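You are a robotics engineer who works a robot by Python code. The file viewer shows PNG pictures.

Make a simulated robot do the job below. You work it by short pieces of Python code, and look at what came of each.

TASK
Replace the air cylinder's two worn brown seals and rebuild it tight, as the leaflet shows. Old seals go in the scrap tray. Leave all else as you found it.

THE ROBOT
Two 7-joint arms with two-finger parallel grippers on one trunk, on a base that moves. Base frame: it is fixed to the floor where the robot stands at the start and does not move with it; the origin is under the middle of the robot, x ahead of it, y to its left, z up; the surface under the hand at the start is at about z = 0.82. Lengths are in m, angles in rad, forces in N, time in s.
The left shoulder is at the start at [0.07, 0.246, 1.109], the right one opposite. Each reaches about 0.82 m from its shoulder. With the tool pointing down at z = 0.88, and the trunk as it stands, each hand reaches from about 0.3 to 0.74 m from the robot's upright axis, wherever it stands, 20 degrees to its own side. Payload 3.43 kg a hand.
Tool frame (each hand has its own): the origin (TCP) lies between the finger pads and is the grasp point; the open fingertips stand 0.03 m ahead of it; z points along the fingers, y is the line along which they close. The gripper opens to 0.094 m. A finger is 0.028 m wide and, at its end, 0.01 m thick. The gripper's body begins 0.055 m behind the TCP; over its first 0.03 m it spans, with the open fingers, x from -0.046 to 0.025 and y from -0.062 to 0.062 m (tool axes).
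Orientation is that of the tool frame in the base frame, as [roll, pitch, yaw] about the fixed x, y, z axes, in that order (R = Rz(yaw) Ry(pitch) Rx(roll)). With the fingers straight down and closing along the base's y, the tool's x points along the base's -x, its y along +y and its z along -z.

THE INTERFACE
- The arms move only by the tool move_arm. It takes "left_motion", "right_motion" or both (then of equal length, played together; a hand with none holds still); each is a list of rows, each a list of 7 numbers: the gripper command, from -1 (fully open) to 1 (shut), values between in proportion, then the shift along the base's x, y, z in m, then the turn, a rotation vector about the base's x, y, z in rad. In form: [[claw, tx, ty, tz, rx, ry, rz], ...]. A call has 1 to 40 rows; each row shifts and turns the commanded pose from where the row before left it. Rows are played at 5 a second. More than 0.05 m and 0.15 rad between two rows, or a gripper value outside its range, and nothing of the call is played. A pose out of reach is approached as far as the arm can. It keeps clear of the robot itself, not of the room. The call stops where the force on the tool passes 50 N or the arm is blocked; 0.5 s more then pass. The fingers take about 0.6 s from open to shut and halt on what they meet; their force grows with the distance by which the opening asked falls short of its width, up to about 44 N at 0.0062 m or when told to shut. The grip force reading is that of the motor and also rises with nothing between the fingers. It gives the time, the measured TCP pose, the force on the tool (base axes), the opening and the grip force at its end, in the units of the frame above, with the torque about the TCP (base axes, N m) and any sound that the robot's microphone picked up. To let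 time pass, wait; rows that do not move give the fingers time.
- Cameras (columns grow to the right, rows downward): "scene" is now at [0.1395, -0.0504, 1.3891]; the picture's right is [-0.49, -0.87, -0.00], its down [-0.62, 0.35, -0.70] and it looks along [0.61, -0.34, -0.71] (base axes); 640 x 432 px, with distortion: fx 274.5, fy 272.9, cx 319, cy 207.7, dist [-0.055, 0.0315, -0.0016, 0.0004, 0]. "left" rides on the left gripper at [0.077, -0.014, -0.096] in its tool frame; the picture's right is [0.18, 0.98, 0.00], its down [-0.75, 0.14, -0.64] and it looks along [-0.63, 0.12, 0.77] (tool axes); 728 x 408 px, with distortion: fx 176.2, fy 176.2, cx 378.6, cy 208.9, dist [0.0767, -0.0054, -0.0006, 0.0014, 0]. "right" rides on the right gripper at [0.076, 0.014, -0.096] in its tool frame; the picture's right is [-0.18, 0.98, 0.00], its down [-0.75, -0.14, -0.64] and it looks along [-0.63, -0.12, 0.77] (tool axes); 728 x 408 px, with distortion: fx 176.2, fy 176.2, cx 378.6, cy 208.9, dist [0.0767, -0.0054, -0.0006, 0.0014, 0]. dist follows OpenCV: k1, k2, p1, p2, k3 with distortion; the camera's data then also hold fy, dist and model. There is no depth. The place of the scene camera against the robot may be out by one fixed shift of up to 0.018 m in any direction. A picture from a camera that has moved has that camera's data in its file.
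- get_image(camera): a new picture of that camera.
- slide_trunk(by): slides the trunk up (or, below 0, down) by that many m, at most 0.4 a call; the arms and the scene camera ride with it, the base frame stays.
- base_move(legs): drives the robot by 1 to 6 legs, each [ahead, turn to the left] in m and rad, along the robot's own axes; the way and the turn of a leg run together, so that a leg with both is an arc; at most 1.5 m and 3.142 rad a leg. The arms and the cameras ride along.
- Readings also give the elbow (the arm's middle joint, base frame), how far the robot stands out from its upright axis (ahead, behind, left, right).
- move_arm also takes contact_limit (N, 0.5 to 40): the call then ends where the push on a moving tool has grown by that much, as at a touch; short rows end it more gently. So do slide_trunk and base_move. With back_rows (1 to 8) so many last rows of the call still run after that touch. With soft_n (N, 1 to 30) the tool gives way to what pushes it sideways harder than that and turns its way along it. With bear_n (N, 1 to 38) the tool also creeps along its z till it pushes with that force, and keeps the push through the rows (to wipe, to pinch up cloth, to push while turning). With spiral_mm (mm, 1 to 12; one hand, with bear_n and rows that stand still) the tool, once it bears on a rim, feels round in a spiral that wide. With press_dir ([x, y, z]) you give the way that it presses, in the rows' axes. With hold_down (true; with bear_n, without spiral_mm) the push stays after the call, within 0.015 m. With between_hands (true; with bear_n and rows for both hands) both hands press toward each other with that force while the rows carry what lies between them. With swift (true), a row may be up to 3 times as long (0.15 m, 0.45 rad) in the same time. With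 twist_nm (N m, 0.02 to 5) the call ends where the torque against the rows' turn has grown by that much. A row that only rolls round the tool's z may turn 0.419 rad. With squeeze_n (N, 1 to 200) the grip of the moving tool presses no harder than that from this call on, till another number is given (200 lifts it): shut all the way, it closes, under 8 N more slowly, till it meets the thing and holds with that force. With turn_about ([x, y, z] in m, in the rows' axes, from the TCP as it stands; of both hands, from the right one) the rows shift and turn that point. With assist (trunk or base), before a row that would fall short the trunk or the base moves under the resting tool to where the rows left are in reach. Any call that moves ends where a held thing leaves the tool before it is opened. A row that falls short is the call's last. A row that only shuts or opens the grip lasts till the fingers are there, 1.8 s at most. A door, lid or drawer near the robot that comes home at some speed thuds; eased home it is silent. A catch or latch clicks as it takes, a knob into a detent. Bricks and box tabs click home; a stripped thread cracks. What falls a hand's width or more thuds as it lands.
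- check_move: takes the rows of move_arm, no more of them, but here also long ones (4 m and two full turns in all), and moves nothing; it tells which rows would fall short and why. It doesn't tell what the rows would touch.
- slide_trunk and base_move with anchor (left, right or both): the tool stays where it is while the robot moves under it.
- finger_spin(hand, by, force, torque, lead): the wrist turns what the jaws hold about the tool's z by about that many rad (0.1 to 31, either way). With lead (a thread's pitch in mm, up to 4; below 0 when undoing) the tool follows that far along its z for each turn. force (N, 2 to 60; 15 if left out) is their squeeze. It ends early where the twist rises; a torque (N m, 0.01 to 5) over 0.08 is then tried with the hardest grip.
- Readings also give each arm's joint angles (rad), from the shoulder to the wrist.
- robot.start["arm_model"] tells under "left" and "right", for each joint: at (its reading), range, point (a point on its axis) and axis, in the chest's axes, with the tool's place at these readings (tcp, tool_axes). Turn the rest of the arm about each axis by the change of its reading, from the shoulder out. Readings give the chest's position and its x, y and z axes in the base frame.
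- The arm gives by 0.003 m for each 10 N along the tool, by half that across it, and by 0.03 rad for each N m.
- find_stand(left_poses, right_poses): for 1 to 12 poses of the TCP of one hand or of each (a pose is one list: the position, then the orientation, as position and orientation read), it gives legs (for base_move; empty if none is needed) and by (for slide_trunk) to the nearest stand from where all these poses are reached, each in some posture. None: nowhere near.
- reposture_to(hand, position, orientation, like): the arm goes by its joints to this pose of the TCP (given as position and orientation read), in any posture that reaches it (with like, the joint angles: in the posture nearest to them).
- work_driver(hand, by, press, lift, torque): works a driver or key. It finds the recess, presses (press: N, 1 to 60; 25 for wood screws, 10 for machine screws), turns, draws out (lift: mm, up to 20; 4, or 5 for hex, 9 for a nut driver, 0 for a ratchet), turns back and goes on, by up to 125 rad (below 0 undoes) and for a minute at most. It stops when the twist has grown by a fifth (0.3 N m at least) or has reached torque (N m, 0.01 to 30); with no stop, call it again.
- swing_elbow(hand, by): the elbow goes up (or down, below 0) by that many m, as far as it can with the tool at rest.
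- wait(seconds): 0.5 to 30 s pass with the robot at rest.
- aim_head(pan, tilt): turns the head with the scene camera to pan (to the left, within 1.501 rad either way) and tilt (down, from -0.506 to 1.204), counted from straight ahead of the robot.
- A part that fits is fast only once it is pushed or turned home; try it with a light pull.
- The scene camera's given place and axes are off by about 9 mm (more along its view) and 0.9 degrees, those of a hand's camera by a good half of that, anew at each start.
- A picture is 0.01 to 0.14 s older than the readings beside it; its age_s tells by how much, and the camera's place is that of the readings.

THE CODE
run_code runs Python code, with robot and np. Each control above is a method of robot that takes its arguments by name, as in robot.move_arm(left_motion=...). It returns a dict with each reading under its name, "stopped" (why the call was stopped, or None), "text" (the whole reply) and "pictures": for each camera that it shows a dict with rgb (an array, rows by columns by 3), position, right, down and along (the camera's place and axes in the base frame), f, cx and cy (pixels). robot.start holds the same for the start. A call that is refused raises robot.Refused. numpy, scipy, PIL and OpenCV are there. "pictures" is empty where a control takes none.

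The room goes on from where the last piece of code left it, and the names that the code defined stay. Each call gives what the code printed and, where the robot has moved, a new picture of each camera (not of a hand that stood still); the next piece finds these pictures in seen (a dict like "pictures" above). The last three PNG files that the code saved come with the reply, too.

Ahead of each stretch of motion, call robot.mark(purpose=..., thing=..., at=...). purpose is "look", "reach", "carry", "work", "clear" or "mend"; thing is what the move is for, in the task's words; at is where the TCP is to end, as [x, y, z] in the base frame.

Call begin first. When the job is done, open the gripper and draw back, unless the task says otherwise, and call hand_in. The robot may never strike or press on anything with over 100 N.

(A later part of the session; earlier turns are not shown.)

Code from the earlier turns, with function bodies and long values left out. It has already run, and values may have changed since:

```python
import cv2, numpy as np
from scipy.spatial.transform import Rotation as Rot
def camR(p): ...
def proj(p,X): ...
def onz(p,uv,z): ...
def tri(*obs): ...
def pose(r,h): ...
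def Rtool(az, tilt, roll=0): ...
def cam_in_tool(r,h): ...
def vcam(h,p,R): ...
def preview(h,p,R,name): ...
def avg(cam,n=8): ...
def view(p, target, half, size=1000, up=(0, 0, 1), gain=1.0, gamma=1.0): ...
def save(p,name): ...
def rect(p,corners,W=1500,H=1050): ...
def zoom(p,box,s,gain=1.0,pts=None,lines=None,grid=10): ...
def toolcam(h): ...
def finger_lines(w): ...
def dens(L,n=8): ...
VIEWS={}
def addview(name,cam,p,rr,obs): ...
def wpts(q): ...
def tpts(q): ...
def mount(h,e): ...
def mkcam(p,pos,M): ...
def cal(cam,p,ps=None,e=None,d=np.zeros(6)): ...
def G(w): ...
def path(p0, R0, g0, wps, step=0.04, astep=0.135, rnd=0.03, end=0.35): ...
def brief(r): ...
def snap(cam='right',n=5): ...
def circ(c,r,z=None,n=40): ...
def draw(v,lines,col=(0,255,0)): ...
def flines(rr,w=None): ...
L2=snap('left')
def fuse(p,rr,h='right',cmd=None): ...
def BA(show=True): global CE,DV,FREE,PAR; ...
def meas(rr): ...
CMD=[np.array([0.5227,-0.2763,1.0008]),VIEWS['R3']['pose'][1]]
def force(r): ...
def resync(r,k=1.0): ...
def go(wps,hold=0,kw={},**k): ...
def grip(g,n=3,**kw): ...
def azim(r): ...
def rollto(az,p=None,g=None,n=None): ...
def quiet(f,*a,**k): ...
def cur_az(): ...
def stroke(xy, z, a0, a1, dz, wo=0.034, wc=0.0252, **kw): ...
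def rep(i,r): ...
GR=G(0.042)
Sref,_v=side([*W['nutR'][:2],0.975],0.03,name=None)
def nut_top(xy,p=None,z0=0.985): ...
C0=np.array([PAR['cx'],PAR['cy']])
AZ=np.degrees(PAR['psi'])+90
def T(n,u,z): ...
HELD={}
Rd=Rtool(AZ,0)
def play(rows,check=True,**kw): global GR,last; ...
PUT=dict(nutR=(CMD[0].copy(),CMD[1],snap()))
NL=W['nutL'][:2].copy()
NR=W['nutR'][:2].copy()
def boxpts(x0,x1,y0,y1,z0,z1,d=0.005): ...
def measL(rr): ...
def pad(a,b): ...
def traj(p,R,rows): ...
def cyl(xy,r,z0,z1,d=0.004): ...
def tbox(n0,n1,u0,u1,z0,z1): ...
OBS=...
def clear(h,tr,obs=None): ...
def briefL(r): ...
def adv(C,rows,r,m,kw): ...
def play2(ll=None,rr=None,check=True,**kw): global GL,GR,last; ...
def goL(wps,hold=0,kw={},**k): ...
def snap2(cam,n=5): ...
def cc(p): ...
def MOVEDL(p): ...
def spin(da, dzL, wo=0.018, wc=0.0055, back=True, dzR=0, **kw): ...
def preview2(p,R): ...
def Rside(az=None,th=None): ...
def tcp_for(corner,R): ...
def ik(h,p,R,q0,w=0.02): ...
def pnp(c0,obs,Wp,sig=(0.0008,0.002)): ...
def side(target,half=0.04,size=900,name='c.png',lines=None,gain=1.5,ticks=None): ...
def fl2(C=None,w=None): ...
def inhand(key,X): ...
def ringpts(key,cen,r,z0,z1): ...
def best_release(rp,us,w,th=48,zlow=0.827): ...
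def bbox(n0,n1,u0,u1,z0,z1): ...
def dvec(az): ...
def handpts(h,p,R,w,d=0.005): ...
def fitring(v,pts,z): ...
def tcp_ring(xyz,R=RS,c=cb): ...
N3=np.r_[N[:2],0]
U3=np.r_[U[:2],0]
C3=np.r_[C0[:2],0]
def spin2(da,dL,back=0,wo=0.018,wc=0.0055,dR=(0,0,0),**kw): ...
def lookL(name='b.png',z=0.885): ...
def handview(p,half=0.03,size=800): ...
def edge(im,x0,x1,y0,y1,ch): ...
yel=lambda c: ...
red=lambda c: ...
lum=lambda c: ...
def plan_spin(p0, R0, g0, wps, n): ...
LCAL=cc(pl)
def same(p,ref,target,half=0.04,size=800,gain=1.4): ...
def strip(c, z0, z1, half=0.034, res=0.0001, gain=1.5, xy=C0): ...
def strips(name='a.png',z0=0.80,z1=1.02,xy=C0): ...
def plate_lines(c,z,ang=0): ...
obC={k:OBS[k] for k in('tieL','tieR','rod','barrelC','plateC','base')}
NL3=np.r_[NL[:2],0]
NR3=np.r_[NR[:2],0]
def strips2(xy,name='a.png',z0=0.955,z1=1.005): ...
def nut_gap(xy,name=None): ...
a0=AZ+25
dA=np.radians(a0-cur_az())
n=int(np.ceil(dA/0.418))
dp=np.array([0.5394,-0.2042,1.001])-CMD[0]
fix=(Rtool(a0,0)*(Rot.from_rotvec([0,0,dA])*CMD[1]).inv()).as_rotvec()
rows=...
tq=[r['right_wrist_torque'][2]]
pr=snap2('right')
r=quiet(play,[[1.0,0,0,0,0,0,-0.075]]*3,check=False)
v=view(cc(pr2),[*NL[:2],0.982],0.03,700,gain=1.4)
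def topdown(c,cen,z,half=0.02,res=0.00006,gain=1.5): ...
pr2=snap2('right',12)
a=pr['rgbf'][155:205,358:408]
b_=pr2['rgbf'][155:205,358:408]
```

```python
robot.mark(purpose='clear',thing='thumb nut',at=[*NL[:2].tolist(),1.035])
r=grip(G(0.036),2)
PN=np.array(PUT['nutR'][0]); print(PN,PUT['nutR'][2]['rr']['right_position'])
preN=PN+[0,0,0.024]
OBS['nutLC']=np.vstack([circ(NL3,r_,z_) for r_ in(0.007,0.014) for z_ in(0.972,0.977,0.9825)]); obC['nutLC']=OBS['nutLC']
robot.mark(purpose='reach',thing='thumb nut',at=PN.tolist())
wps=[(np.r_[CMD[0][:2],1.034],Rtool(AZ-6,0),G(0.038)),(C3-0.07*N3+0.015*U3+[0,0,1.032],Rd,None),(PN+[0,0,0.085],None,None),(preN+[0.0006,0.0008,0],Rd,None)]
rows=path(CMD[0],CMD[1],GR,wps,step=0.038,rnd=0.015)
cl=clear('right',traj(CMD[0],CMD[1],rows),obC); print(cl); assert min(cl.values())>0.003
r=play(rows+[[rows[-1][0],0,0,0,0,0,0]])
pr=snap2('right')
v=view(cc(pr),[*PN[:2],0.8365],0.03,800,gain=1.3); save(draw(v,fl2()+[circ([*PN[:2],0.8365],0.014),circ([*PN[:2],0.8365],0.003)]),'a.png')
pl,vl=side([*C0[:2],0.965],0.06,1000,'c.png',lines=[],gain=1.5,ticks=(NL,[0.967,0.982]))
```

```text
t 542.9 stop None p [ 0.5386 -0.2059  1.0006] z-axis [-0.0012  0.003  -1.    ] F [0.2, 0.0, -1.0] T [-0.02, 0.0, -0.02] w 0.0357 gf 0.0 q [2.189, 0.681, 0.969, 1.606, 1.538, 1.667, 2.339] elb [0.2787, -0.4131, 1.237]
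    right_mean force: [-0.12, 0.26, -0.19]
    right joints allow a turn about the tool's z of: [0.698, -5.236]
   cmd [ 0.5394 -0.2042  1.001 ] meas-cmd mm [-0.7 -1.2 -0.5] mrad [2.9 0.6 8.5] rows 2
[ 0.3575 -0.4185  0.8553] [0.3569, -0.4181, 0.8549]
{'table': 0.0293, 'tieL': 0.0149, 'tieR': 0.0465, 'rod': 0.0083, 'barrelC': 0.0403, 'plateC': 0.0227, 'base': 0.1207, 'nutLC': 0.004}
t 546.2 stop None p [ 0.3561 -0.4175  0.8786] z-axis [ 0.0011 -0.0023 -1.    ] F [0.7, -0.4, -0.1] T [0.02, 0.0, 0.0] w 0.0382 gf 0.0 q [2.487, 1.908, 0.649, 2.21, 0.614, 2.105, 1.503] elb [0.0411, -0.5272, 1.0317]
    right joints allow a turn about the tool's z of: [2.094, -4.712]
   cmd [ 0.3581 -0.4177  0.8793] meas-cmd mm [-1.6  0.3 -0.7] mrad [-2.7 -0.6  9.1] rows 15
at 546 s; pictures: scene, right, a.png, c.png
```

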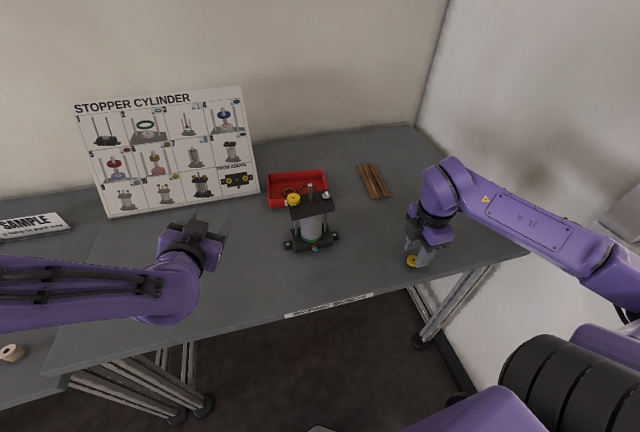

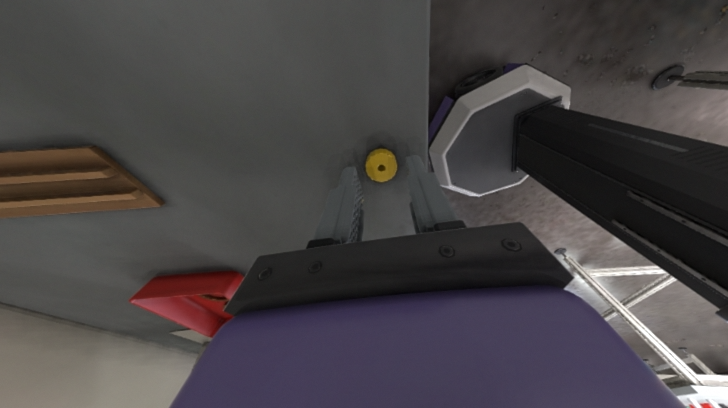

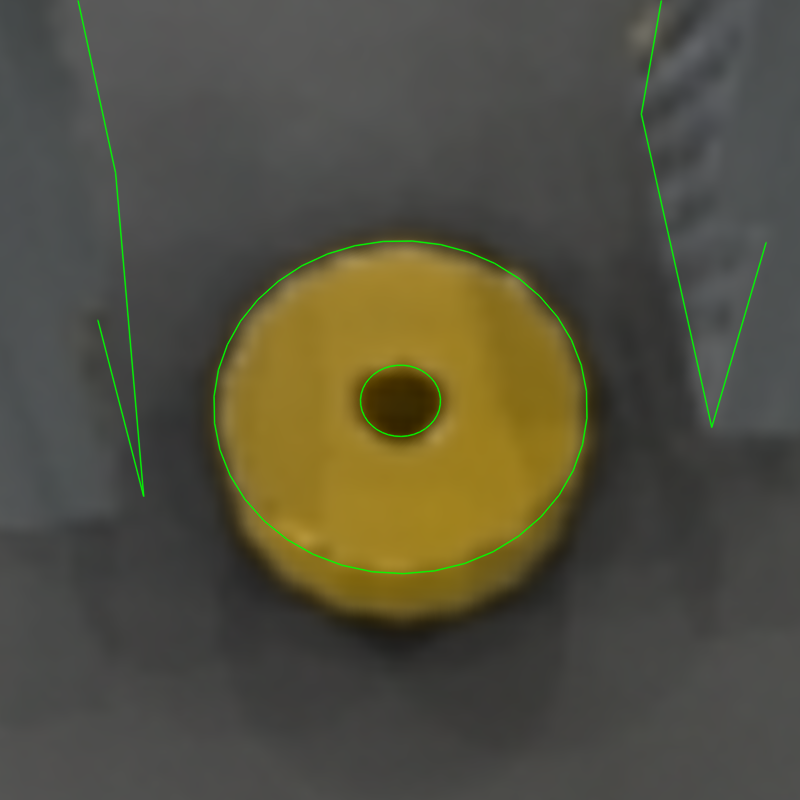

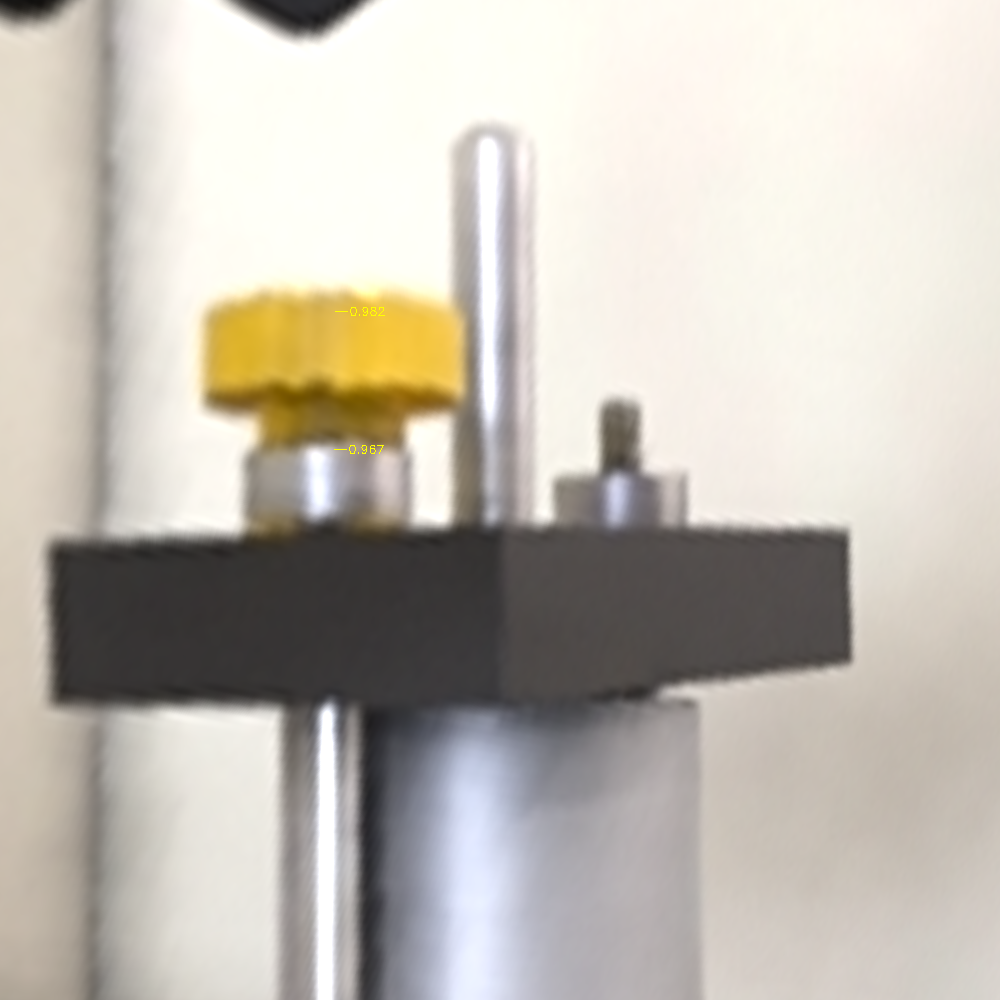

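```python
print({k:list(VIEWS[k].keys()) for k in VIEWS})
plT=snap('left',12); cT=mkcam(plT,LCAL['position'],camR(LCAL))
pics={k:v_ for k,v_ in globals().items() if isinstance(v_,dict) and 'rgb' in v_ and 'rr' in v_}
for k,v_ in pics.items(): print(k,v_.get('cam'),v_['rr']['time'])
print(LCAL['position'])
```

```text
{'L1': ['cam', 'p', 'pose', 'obs'], 'S1': ['cam', 'p', 'pose', 'obs'], 'R1': ['cam', 'p', 'pose', 'obs'], 'L0': ['cam', 'p', 'pose', 'obs'], 'R2': ['cam', 'p', 'pose', 'obs'], 'R3': ['cam', 'p', 'pose', 'obs'], 'R5': ['cam', 'p', 'pose', 'obs'], 'R8': ['cam', 'p', 'pose', 'obs']}
sc scene 423.7
p right 365.7
c right 365.7
pp right 191.9
R2 right 6.1
L2 left 7.4
R3 right 7.4
R4 right 10.0
Sref left 23.2
R5 right 88.6
R6 right 157.1
R7 right 168.3
R8 right 181.1
R9 right 196.5
R10 right 206.6
L3 left 206.6
L4 left 210.4
R11 right 210.4
L5 left 213.5
R12 right 213.5
L6 left 216.5
R13 right 216.5
L7 left 247.6
pl left 546.2
L8 left 257.3
L9 left 260.8
R14 right 260.8
LCAL left 417.1
R15 right 263.8
R16 right 273.8
Sx scene 339.2
R17 right 274.6
R18 right 278.2
R19 right 292.1
R20 right 304.0
Rq right 307.7
R21 right 318.3
R22 right 320.4
R23 right 325.5
R24 right 327.6
R25 right 330.4
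R26 right 333.5
R27 right 337.4
R28 right 342.7
R29 right 345.0
pb left 216.5
pr right 546.2
pl2 left 410.6
cR right 423.7
plx left 423.7
cL left 423.7
pr2 right 542.1
plT left 546.2
cT left 546.2
[0.4596 0.0345 0.9343]
at 546 s; pictures: none, as the robot has not moved
```

```python
def sidepic(c,gain=1.5):
    v=view(c,[*C0[:2],0.96],0.06,800,gain=gain)
    Lb=[]
    for z in(0.9415,0.9585):
        Lb.append(np.array([C3+a*0.0277*N3+b_*0.047*U3+[0,0,z] for a,b_ in((1,1),(1,-1),(-1,-1),(-1,1),(1,1))]))
    for xy in(NL3,NR3): Lb+= [circ(xy,0.014,0.982),circ(xy,0.009,0.967)]
    Lb.append(circ(C3,0.005,1.0095))
    return v,draw(v,Lb)
for nm,q in(('L2',L2),('Sref',Sref)):
    print(nm,q['position'])
v1,i1=sidepic(cc(L2)); v2,i2=sidepic(cT)
save(np.hstack([i1,i2]),'a.png'); save(np.hstack([v1['rgb'],v2['rgb']]),'b.png')
sc=snap('scene',10); save(zoom(sc,(150,130,265,215),9,gain=1.2,grid=0),'c.png')
```

```text
L2 [0.4423 0.0261 0.9421]
Sref [0.442  0.0263 0.9423]
at 546 s; pictures: a.png, b.png, c.png
```

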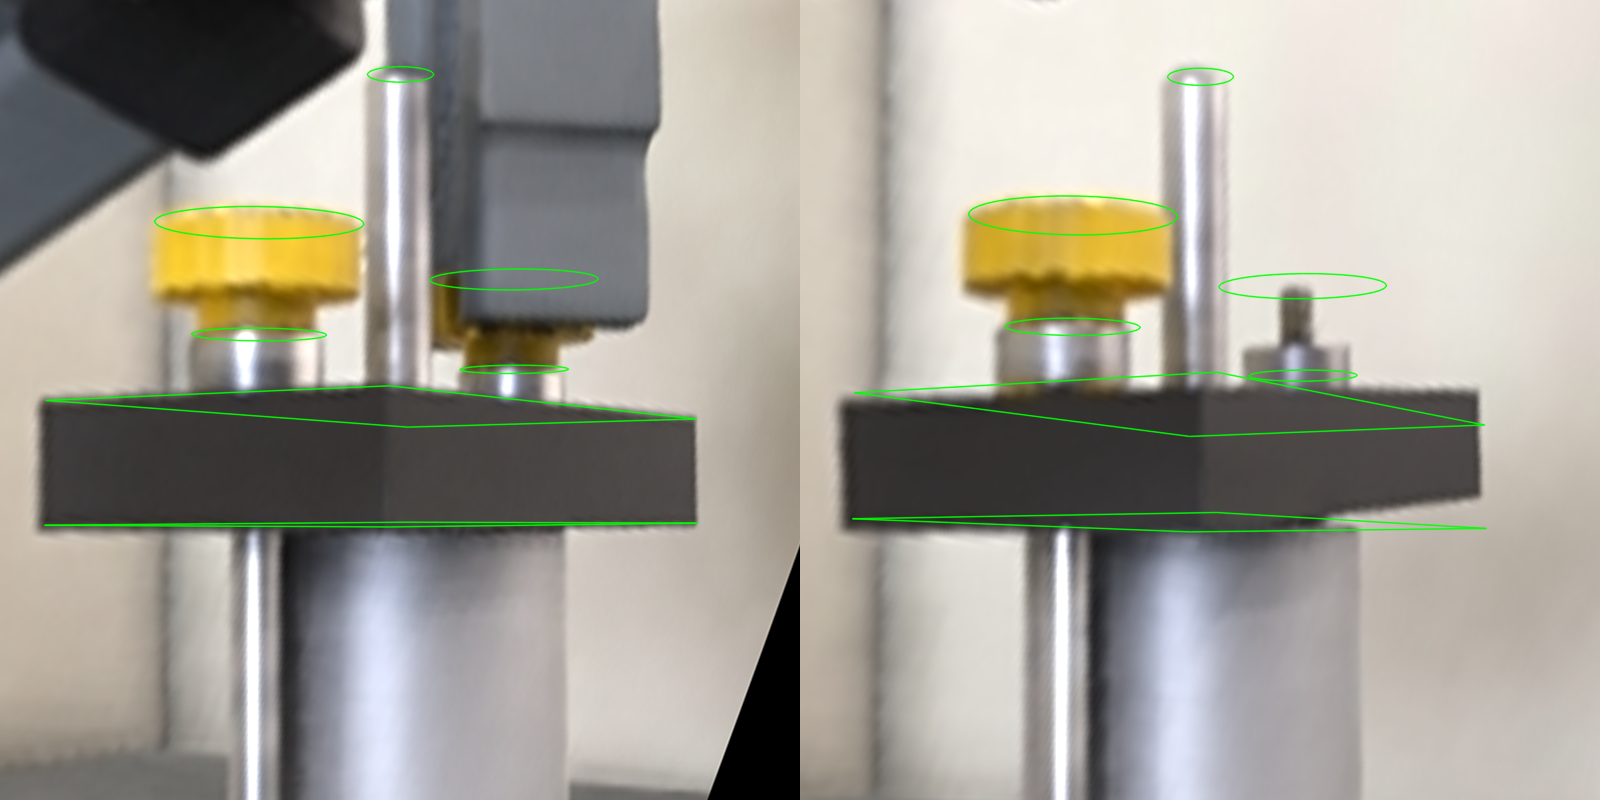

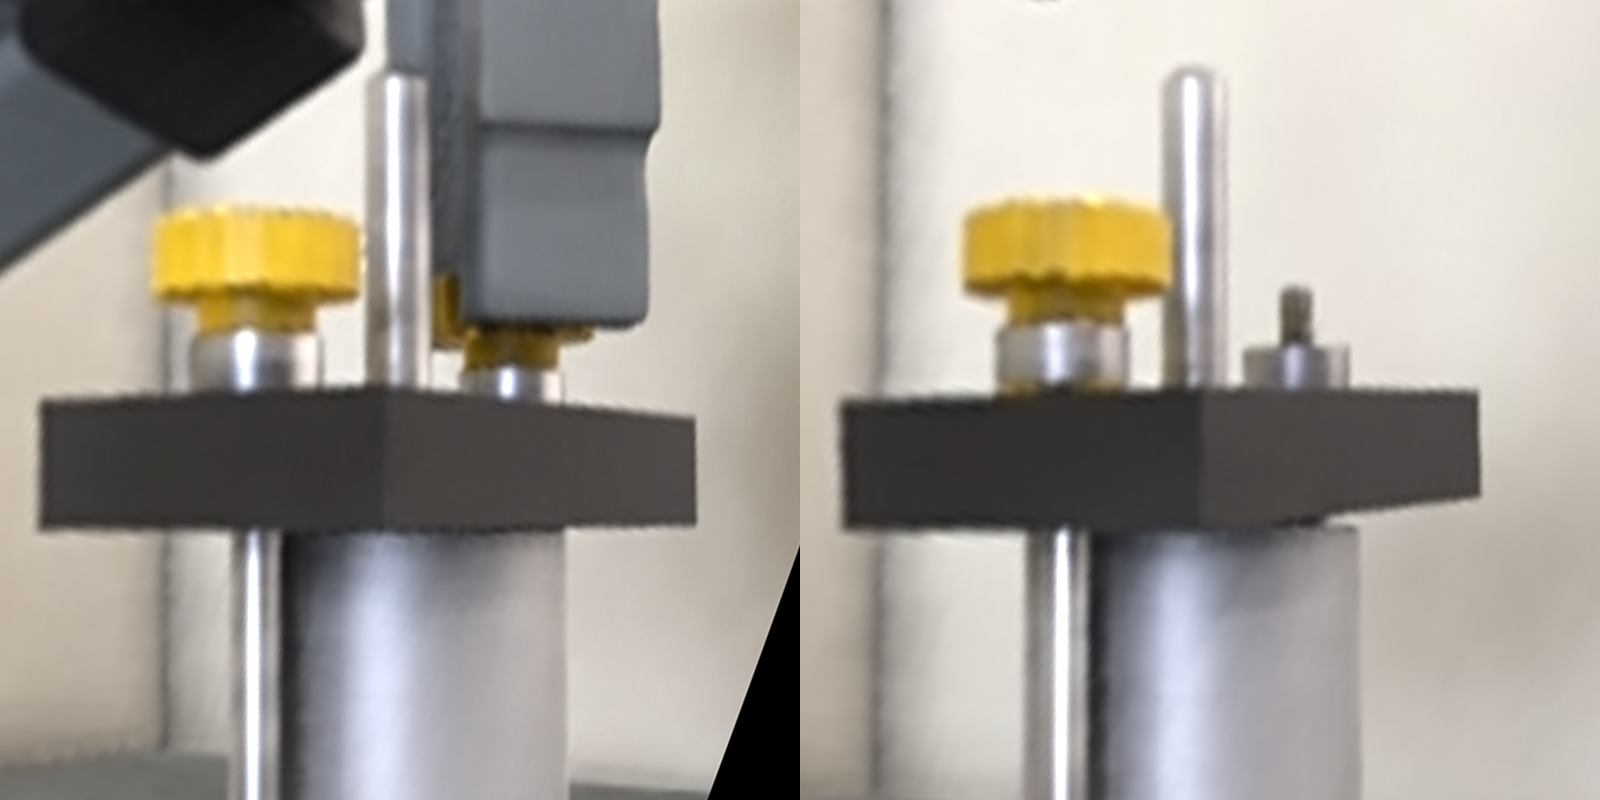

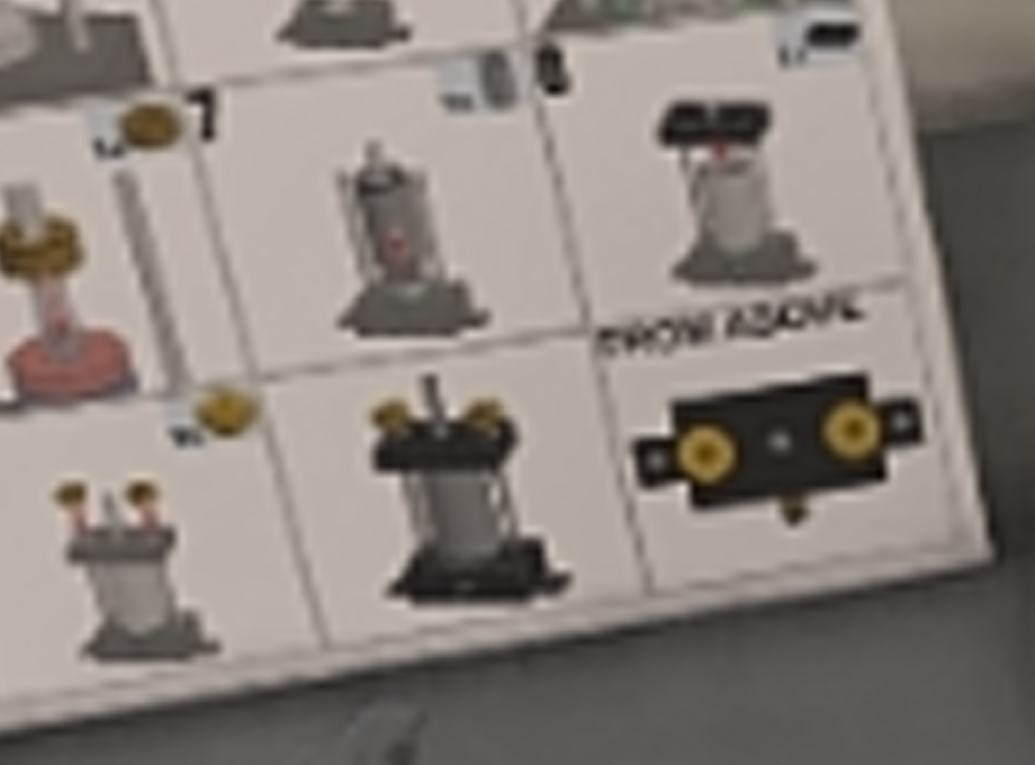

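```python
v3,i3=sidepic(cc(Sref)); P2=HELD['plate2']['left']; v4,i4=sidepic(cc(P2))
save(np.hstack([i3,i4]),'a.png')
# strips along the left tie rod
ims=[]
for c in (cc(L2),cc(Sref),cc(P2),LCAL,cT):
    im,s,zz,rt=strip(c,0.835,1.015,half=0.022,res=0.00015,gain=1.4,xy=NL); im=im.astype(np.uint8).copy()
    for z in(0.8505,0.9415,0.967,0.982): im[int((1.015-z)/0.00015),::8]=(0,255,0)
    ims.append(im)
save(np.hstack(ims),'b.png')
```

```text
at 546 s; pictures: a.png, b.png
```

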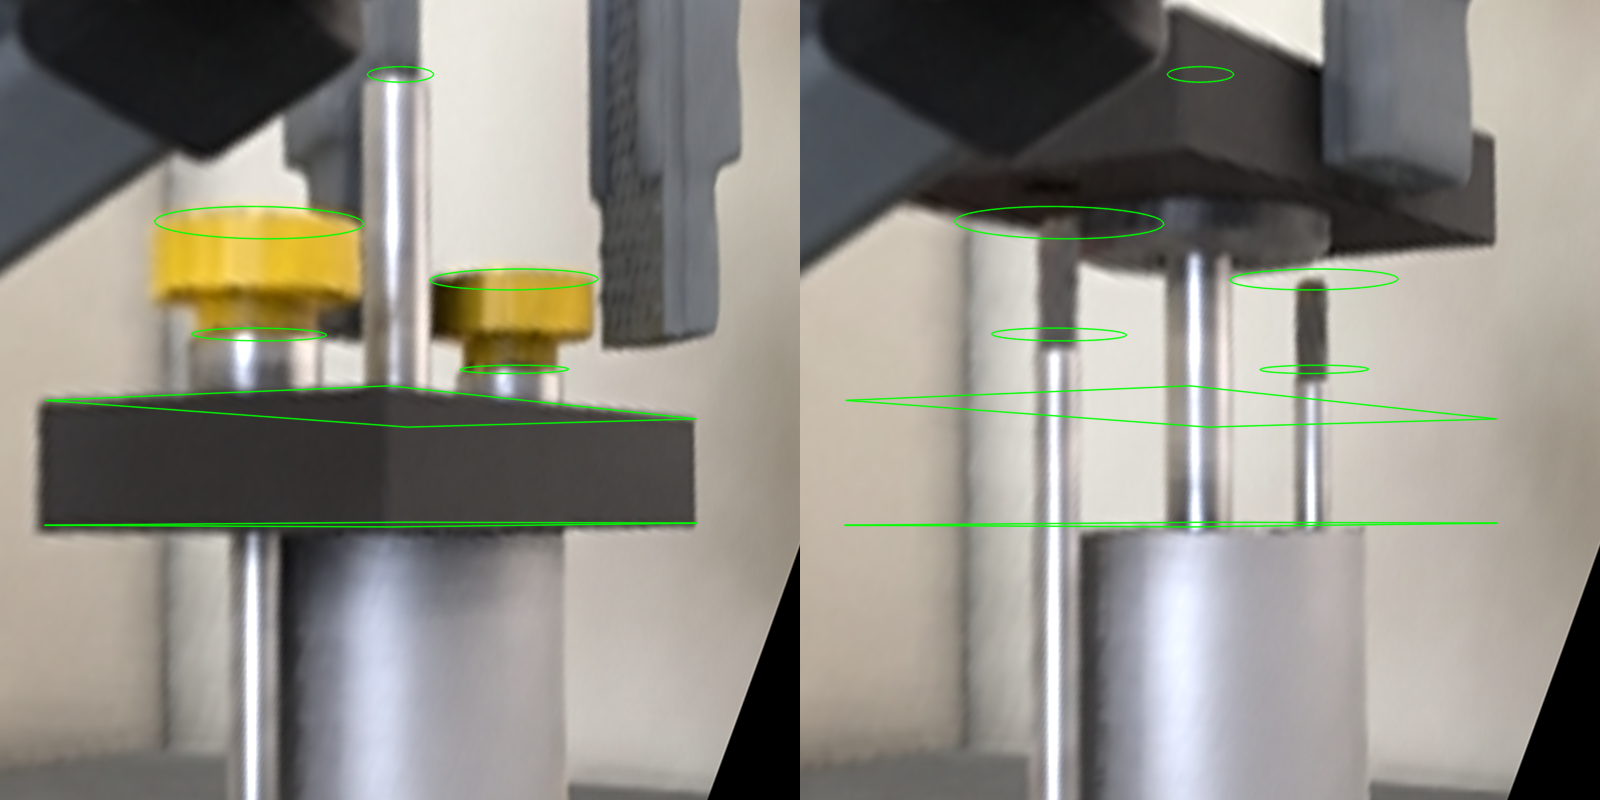

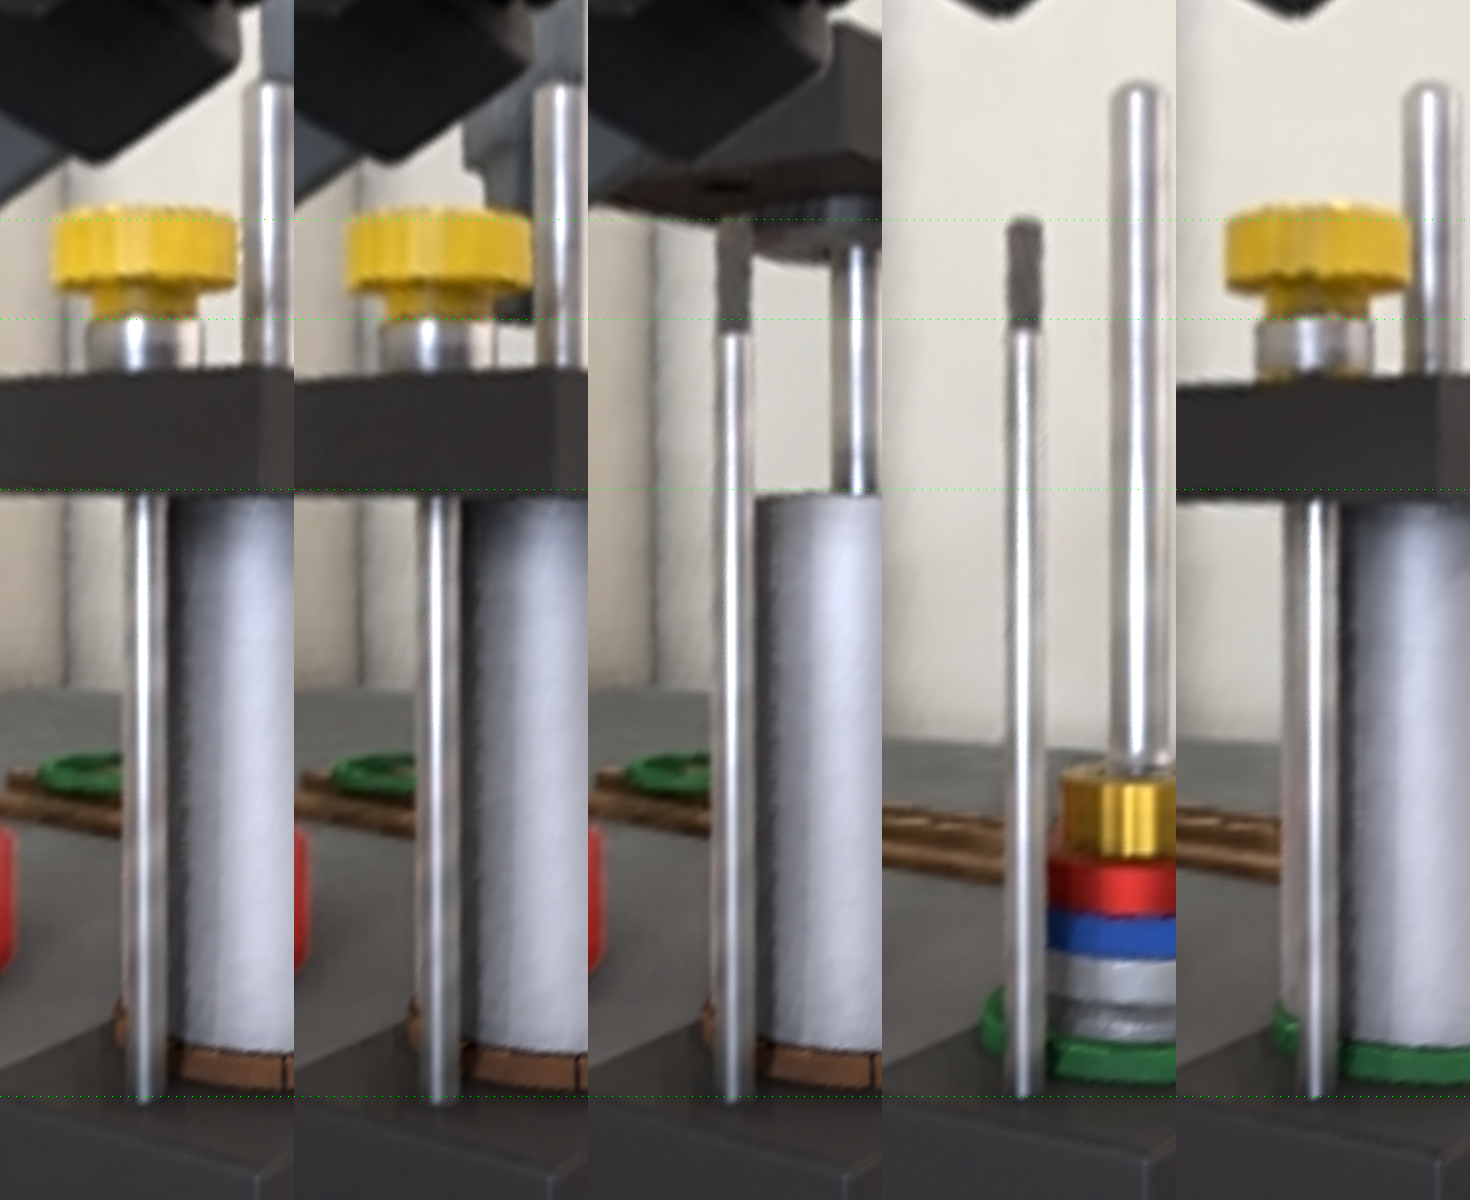

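```python
CMD[1]=Rot.from_rotvec([0,0,0.009])*CMD[1]
tg=np.array([CMD[0][0]+0.0003,CMD[0][1]-0.0008,0.8565])
rows=path(CMD[0],CMD[1],GR,[(tg,Rd,G(0.036))],step=0.012)+[[G(0.036),0,0,0,0,0,0]]
r=play(rows+[[G(0.023),0,0,0,0,0,0]]*3)
assert 0.024<r['right_gripper_width']<0.029
pr=snap2('right'); HELD['nutR2']=dict(cmd=[CMD[0].copy(),CMD[1]],pic=pr)
tgt=[*NL[:2],HELD['nutL']['cmd'][0][2]-0.02]
A=same(HELD['nutL2']['pic'],'nutL',tgt,0.025,700,1.3);B=same(pr,'nutL',tgt,0.025,700,1.3); L=[circ(tgt,0.014),circ(tgt,0.003)]
save(np.hstack([draw(A,L),draw(B,L)]),'b.png')
robot.mark(purpose='carry',thing='thumb nut',at=(NR3+[0,0,1.007]).tolist())
aR=NR3+[0.0003,0.0006,0]
wps=[(np.r_[CMD[0][:2],0.92],None,None),(C3-0.06*N3-0.075*U3+[0,0,1.03],None,None),(aR+[0,0,1.033],None,None),(aR+[0,0,1.0215],None,None)]
rows=path(CMD[0],CMD[1],GR,wps,step=0.036,rnd=0.025)
tr=traj(CMD[0],CMD[1],rows); cl=clear('right',[(a,b_,0.027) for a,b_,_ in tr],obC); print(cl); assert min(cl[k] for k in('rod','plateC','nutLC'))>0.008
r=play(rows+[[GR,0,0,0,0,0,0]])
strips2(NR)
```

```text
t 548.1 stop None p [ 0.3582 -0.4197  0.8568] z-axis [-0.0013 -0.0028 -1.    ] F [-0.6, 0.3, -0.2] T [-0.03, 0.02, -0.01] w 0.0261 gf 21.7 q [2.496, 1.92, 0.578, 2.19, 0.609, 2.032, 1.539] elb [0.0407, -0.5247, 1.0284]
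    right_mean force: [0.19, 0.05, -0.17]
    right joints allow a turn about the tool's z of: [2.269, -4.712]
   cmd [ 0.3584 -0.4185  0.8565] meas-cmd mm [-0.2 -0.7  0. ] mrad [-2.2  1.   1.5] rows 6
{'table': 0.0227, 'tieL': 0.057, 'tieR': 0.0145, 'rod': 0.0203, 'barrelC': 0.051, 'plateC': 0.0335, 'base': 0.1321, 'nutLC': 0.046}
t 550.8 stop None p [ 0.5206 -0.2753  1.0219] z-axis [-0.0013 -0.0028 -1.    ] F [0.1, 0.2, 0.2] T [-0.02, 0.01, -0.01] w 0.0261 gf 21.6 q [2.311, 0.859, 0.899, 1.676, 1.473, 1.766, 1.899] elb [0.2351, -0.4502, 1.2359]
    right joints allow a turn about the tool's z of: [1.047, -4.887]
   cmd [ 0.5224 -0.2742  1.0215] meas-cmd mm [-1.7 -0.9  0.4] mrad [-1.8  0.9  1.2] rows 12
right = 0.99 n -0.14 u centre px 357 14.3 px/mm
right = -0.90 n -0.43 u centre px 357 14.3 px/mm
at 551 s; pictures: scene, right, b.png, a.png
```

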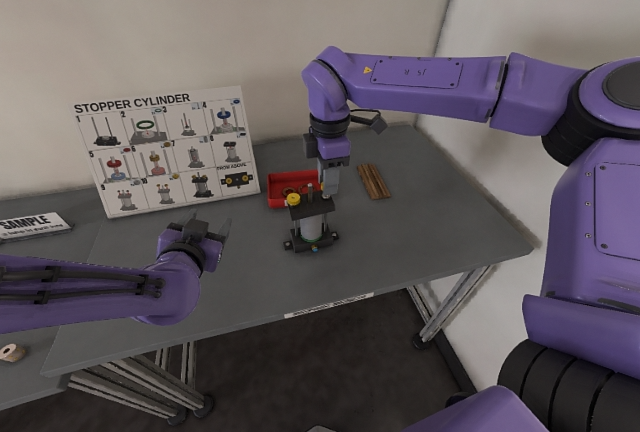

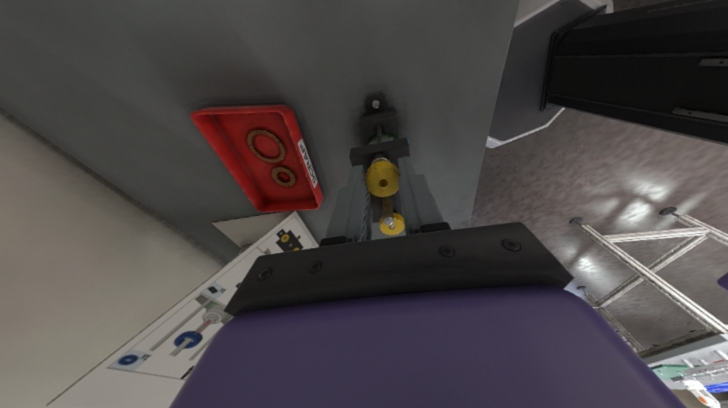

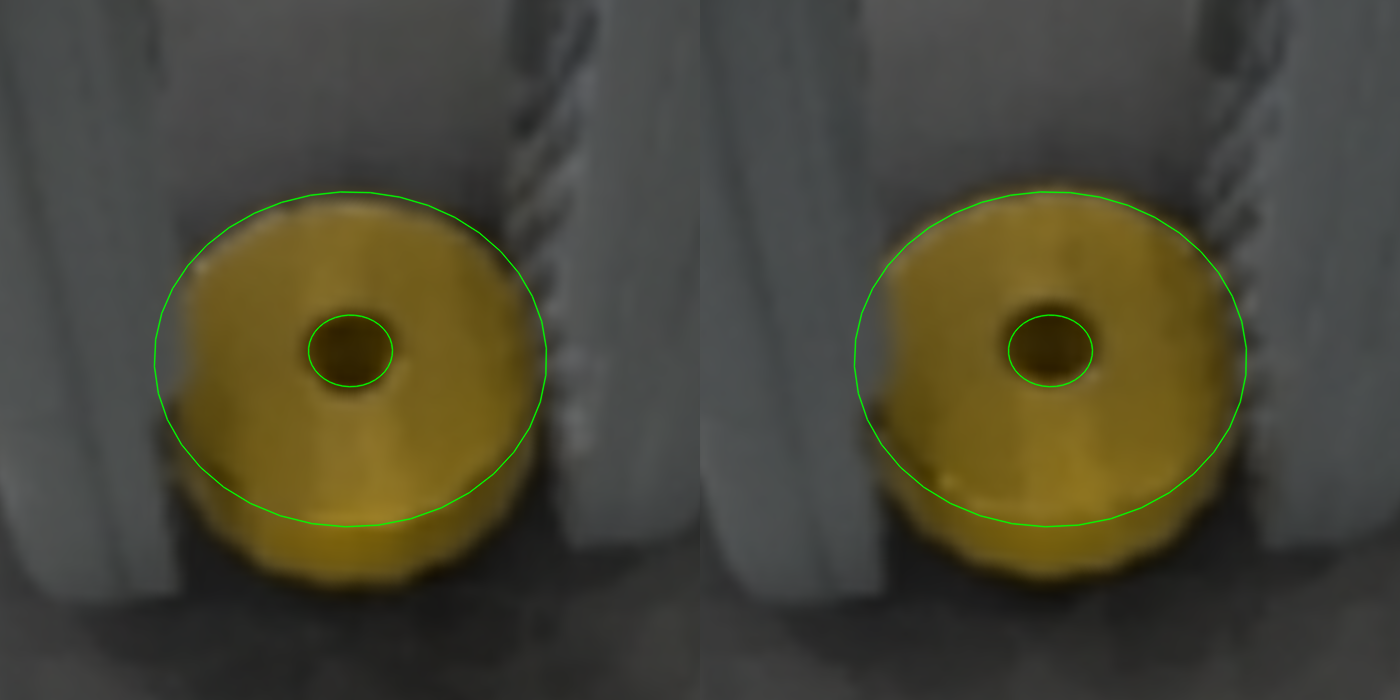

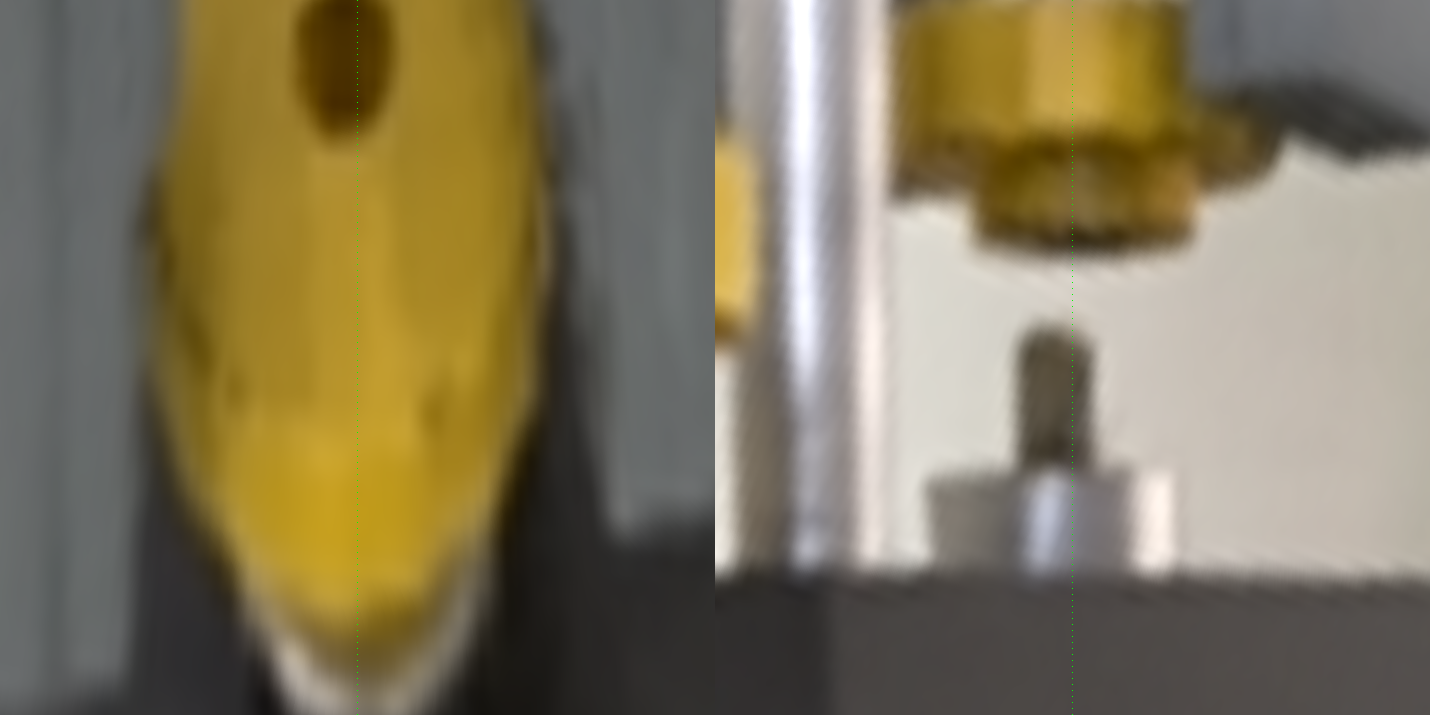

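```python
d=0.0013*N3+0.0011*U3
r=play([[GR,*(d+[0,0,-0.002]),0,0,0],[GR,0,0,-0.001,0,0,0],[GR,0,0,0,0,0,0]])
strips2(NR)
```

```text
t 551.7 stop None p [ 0.5225 -0.2742  1.0194] z-axis [-0.0013 -0.0028 -1.    ] F [-0.7, 0.2, -0.1] T [0.02, 0.01, 0.01] w 0.0261 gf 21.1 q [2.3, 0.853, 0.901, 1.669, 1.473, 1.756, 1.901] elb [0.2385, -0.4496, 1.2343]
    right joints allow a turn about the tool's z of: [1.047, -4.887]
   cmd [ 0.5239 -0.2734  1.0185] meas-cmd mm [-0.9 -0.5  0.6] mrad [-2.3 -0.1  2.2] rows 3
right = 0.99 n -0.11 u centre px 357 14.3 px/mm
right = -0.90 n -0.43 u centre px 357 14.3 px/mm
at 552 s; pictures: scene, right, a.png
```

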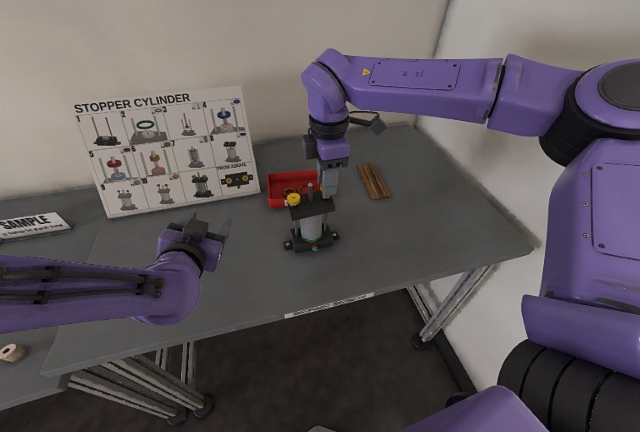

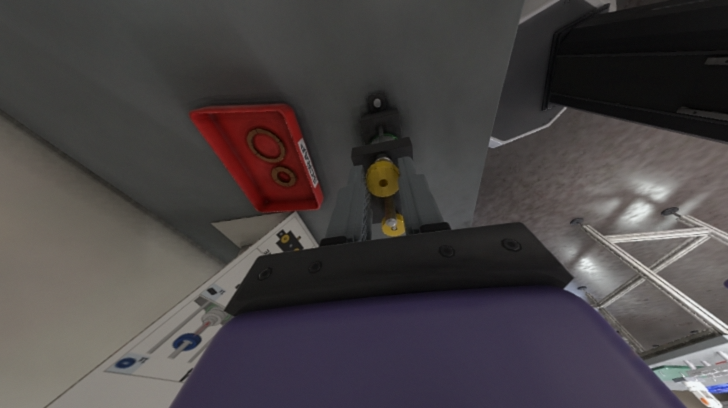

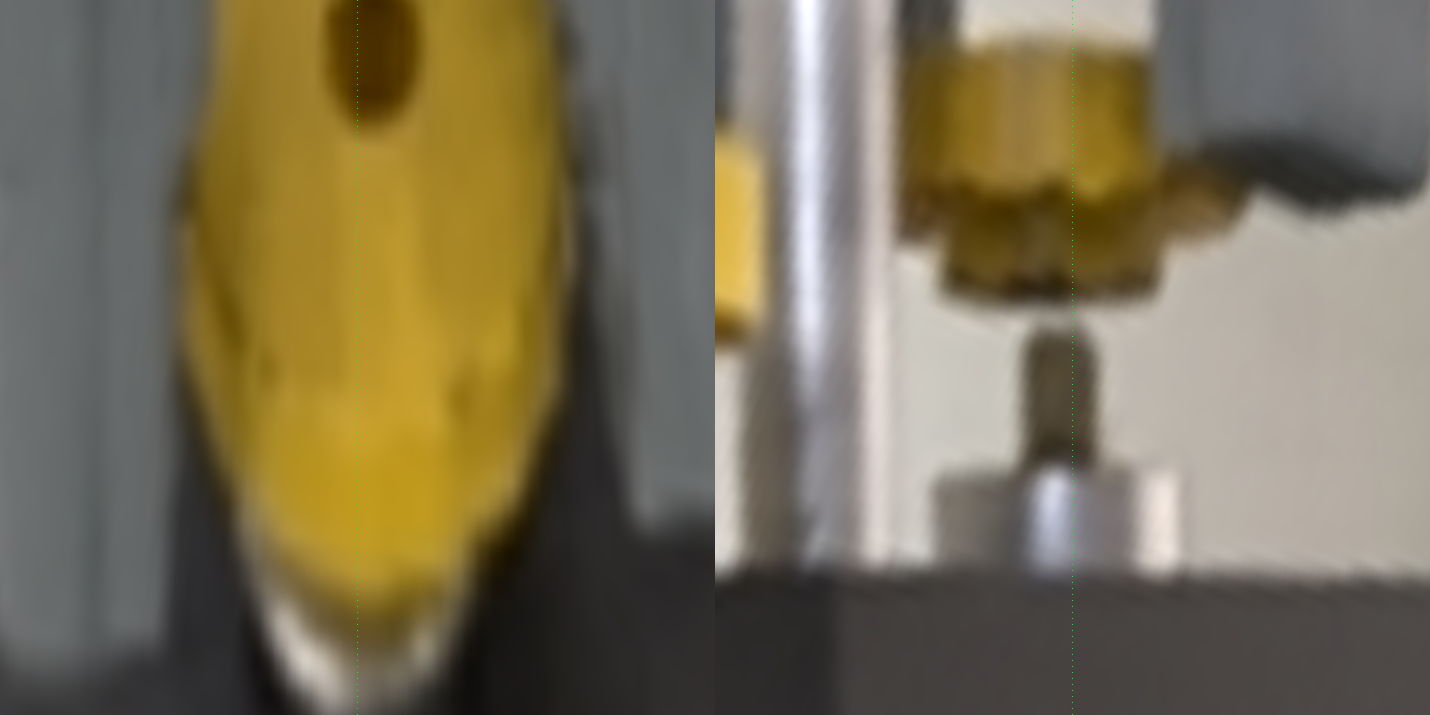

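```python
d=-0.0004*N3
r=play([[GR,*(d+[0,0,-0.0015]),0,0,0]]+[[GR,0,0,-0.0025,0,0,0]]*5,contact_limit=3.5)
strips2(NR)
```

```text
t 553.7 stop stopped in row 6 (right hand): the force on the tool changed by as much as was asked; the commanded pose now lies on the row's line, as far along as the tool got p [ 0.5227 -0.2752  1.0079] z-axis [-0.0013 -0.0028 -1.    ] F [-0.3, -0.2, 0.3] T [-0.03, -0.03, 0.0] w 0.0261 gf 21.6 q [2.279, 0.86, 0.897, 1.681, 1.47, 1.73, 1.92] elb [0.2373, -0.4524, 1.2308]
    right joints allow a turn about the tool's z of: [1.047, -4.887]
    stopped in row 6 (right hand): the force on the tool changed by as much as was asked; the commanded pose now lies on the row's line, as far along as the tool got
   cmd [ 0.5235 -0.2733  1.0071] meas-cmd mm [-0.8 -1.3  0. ] mrad [-2.1  2.3  1.3] rows 6
right = 0.99 n -0.12 u centre px 357 14.3 px/mm
right = -0.90 n -0.43 u centre px 357 14.3 px/mm
at 554 s; pictures: scene, right, a.png
```

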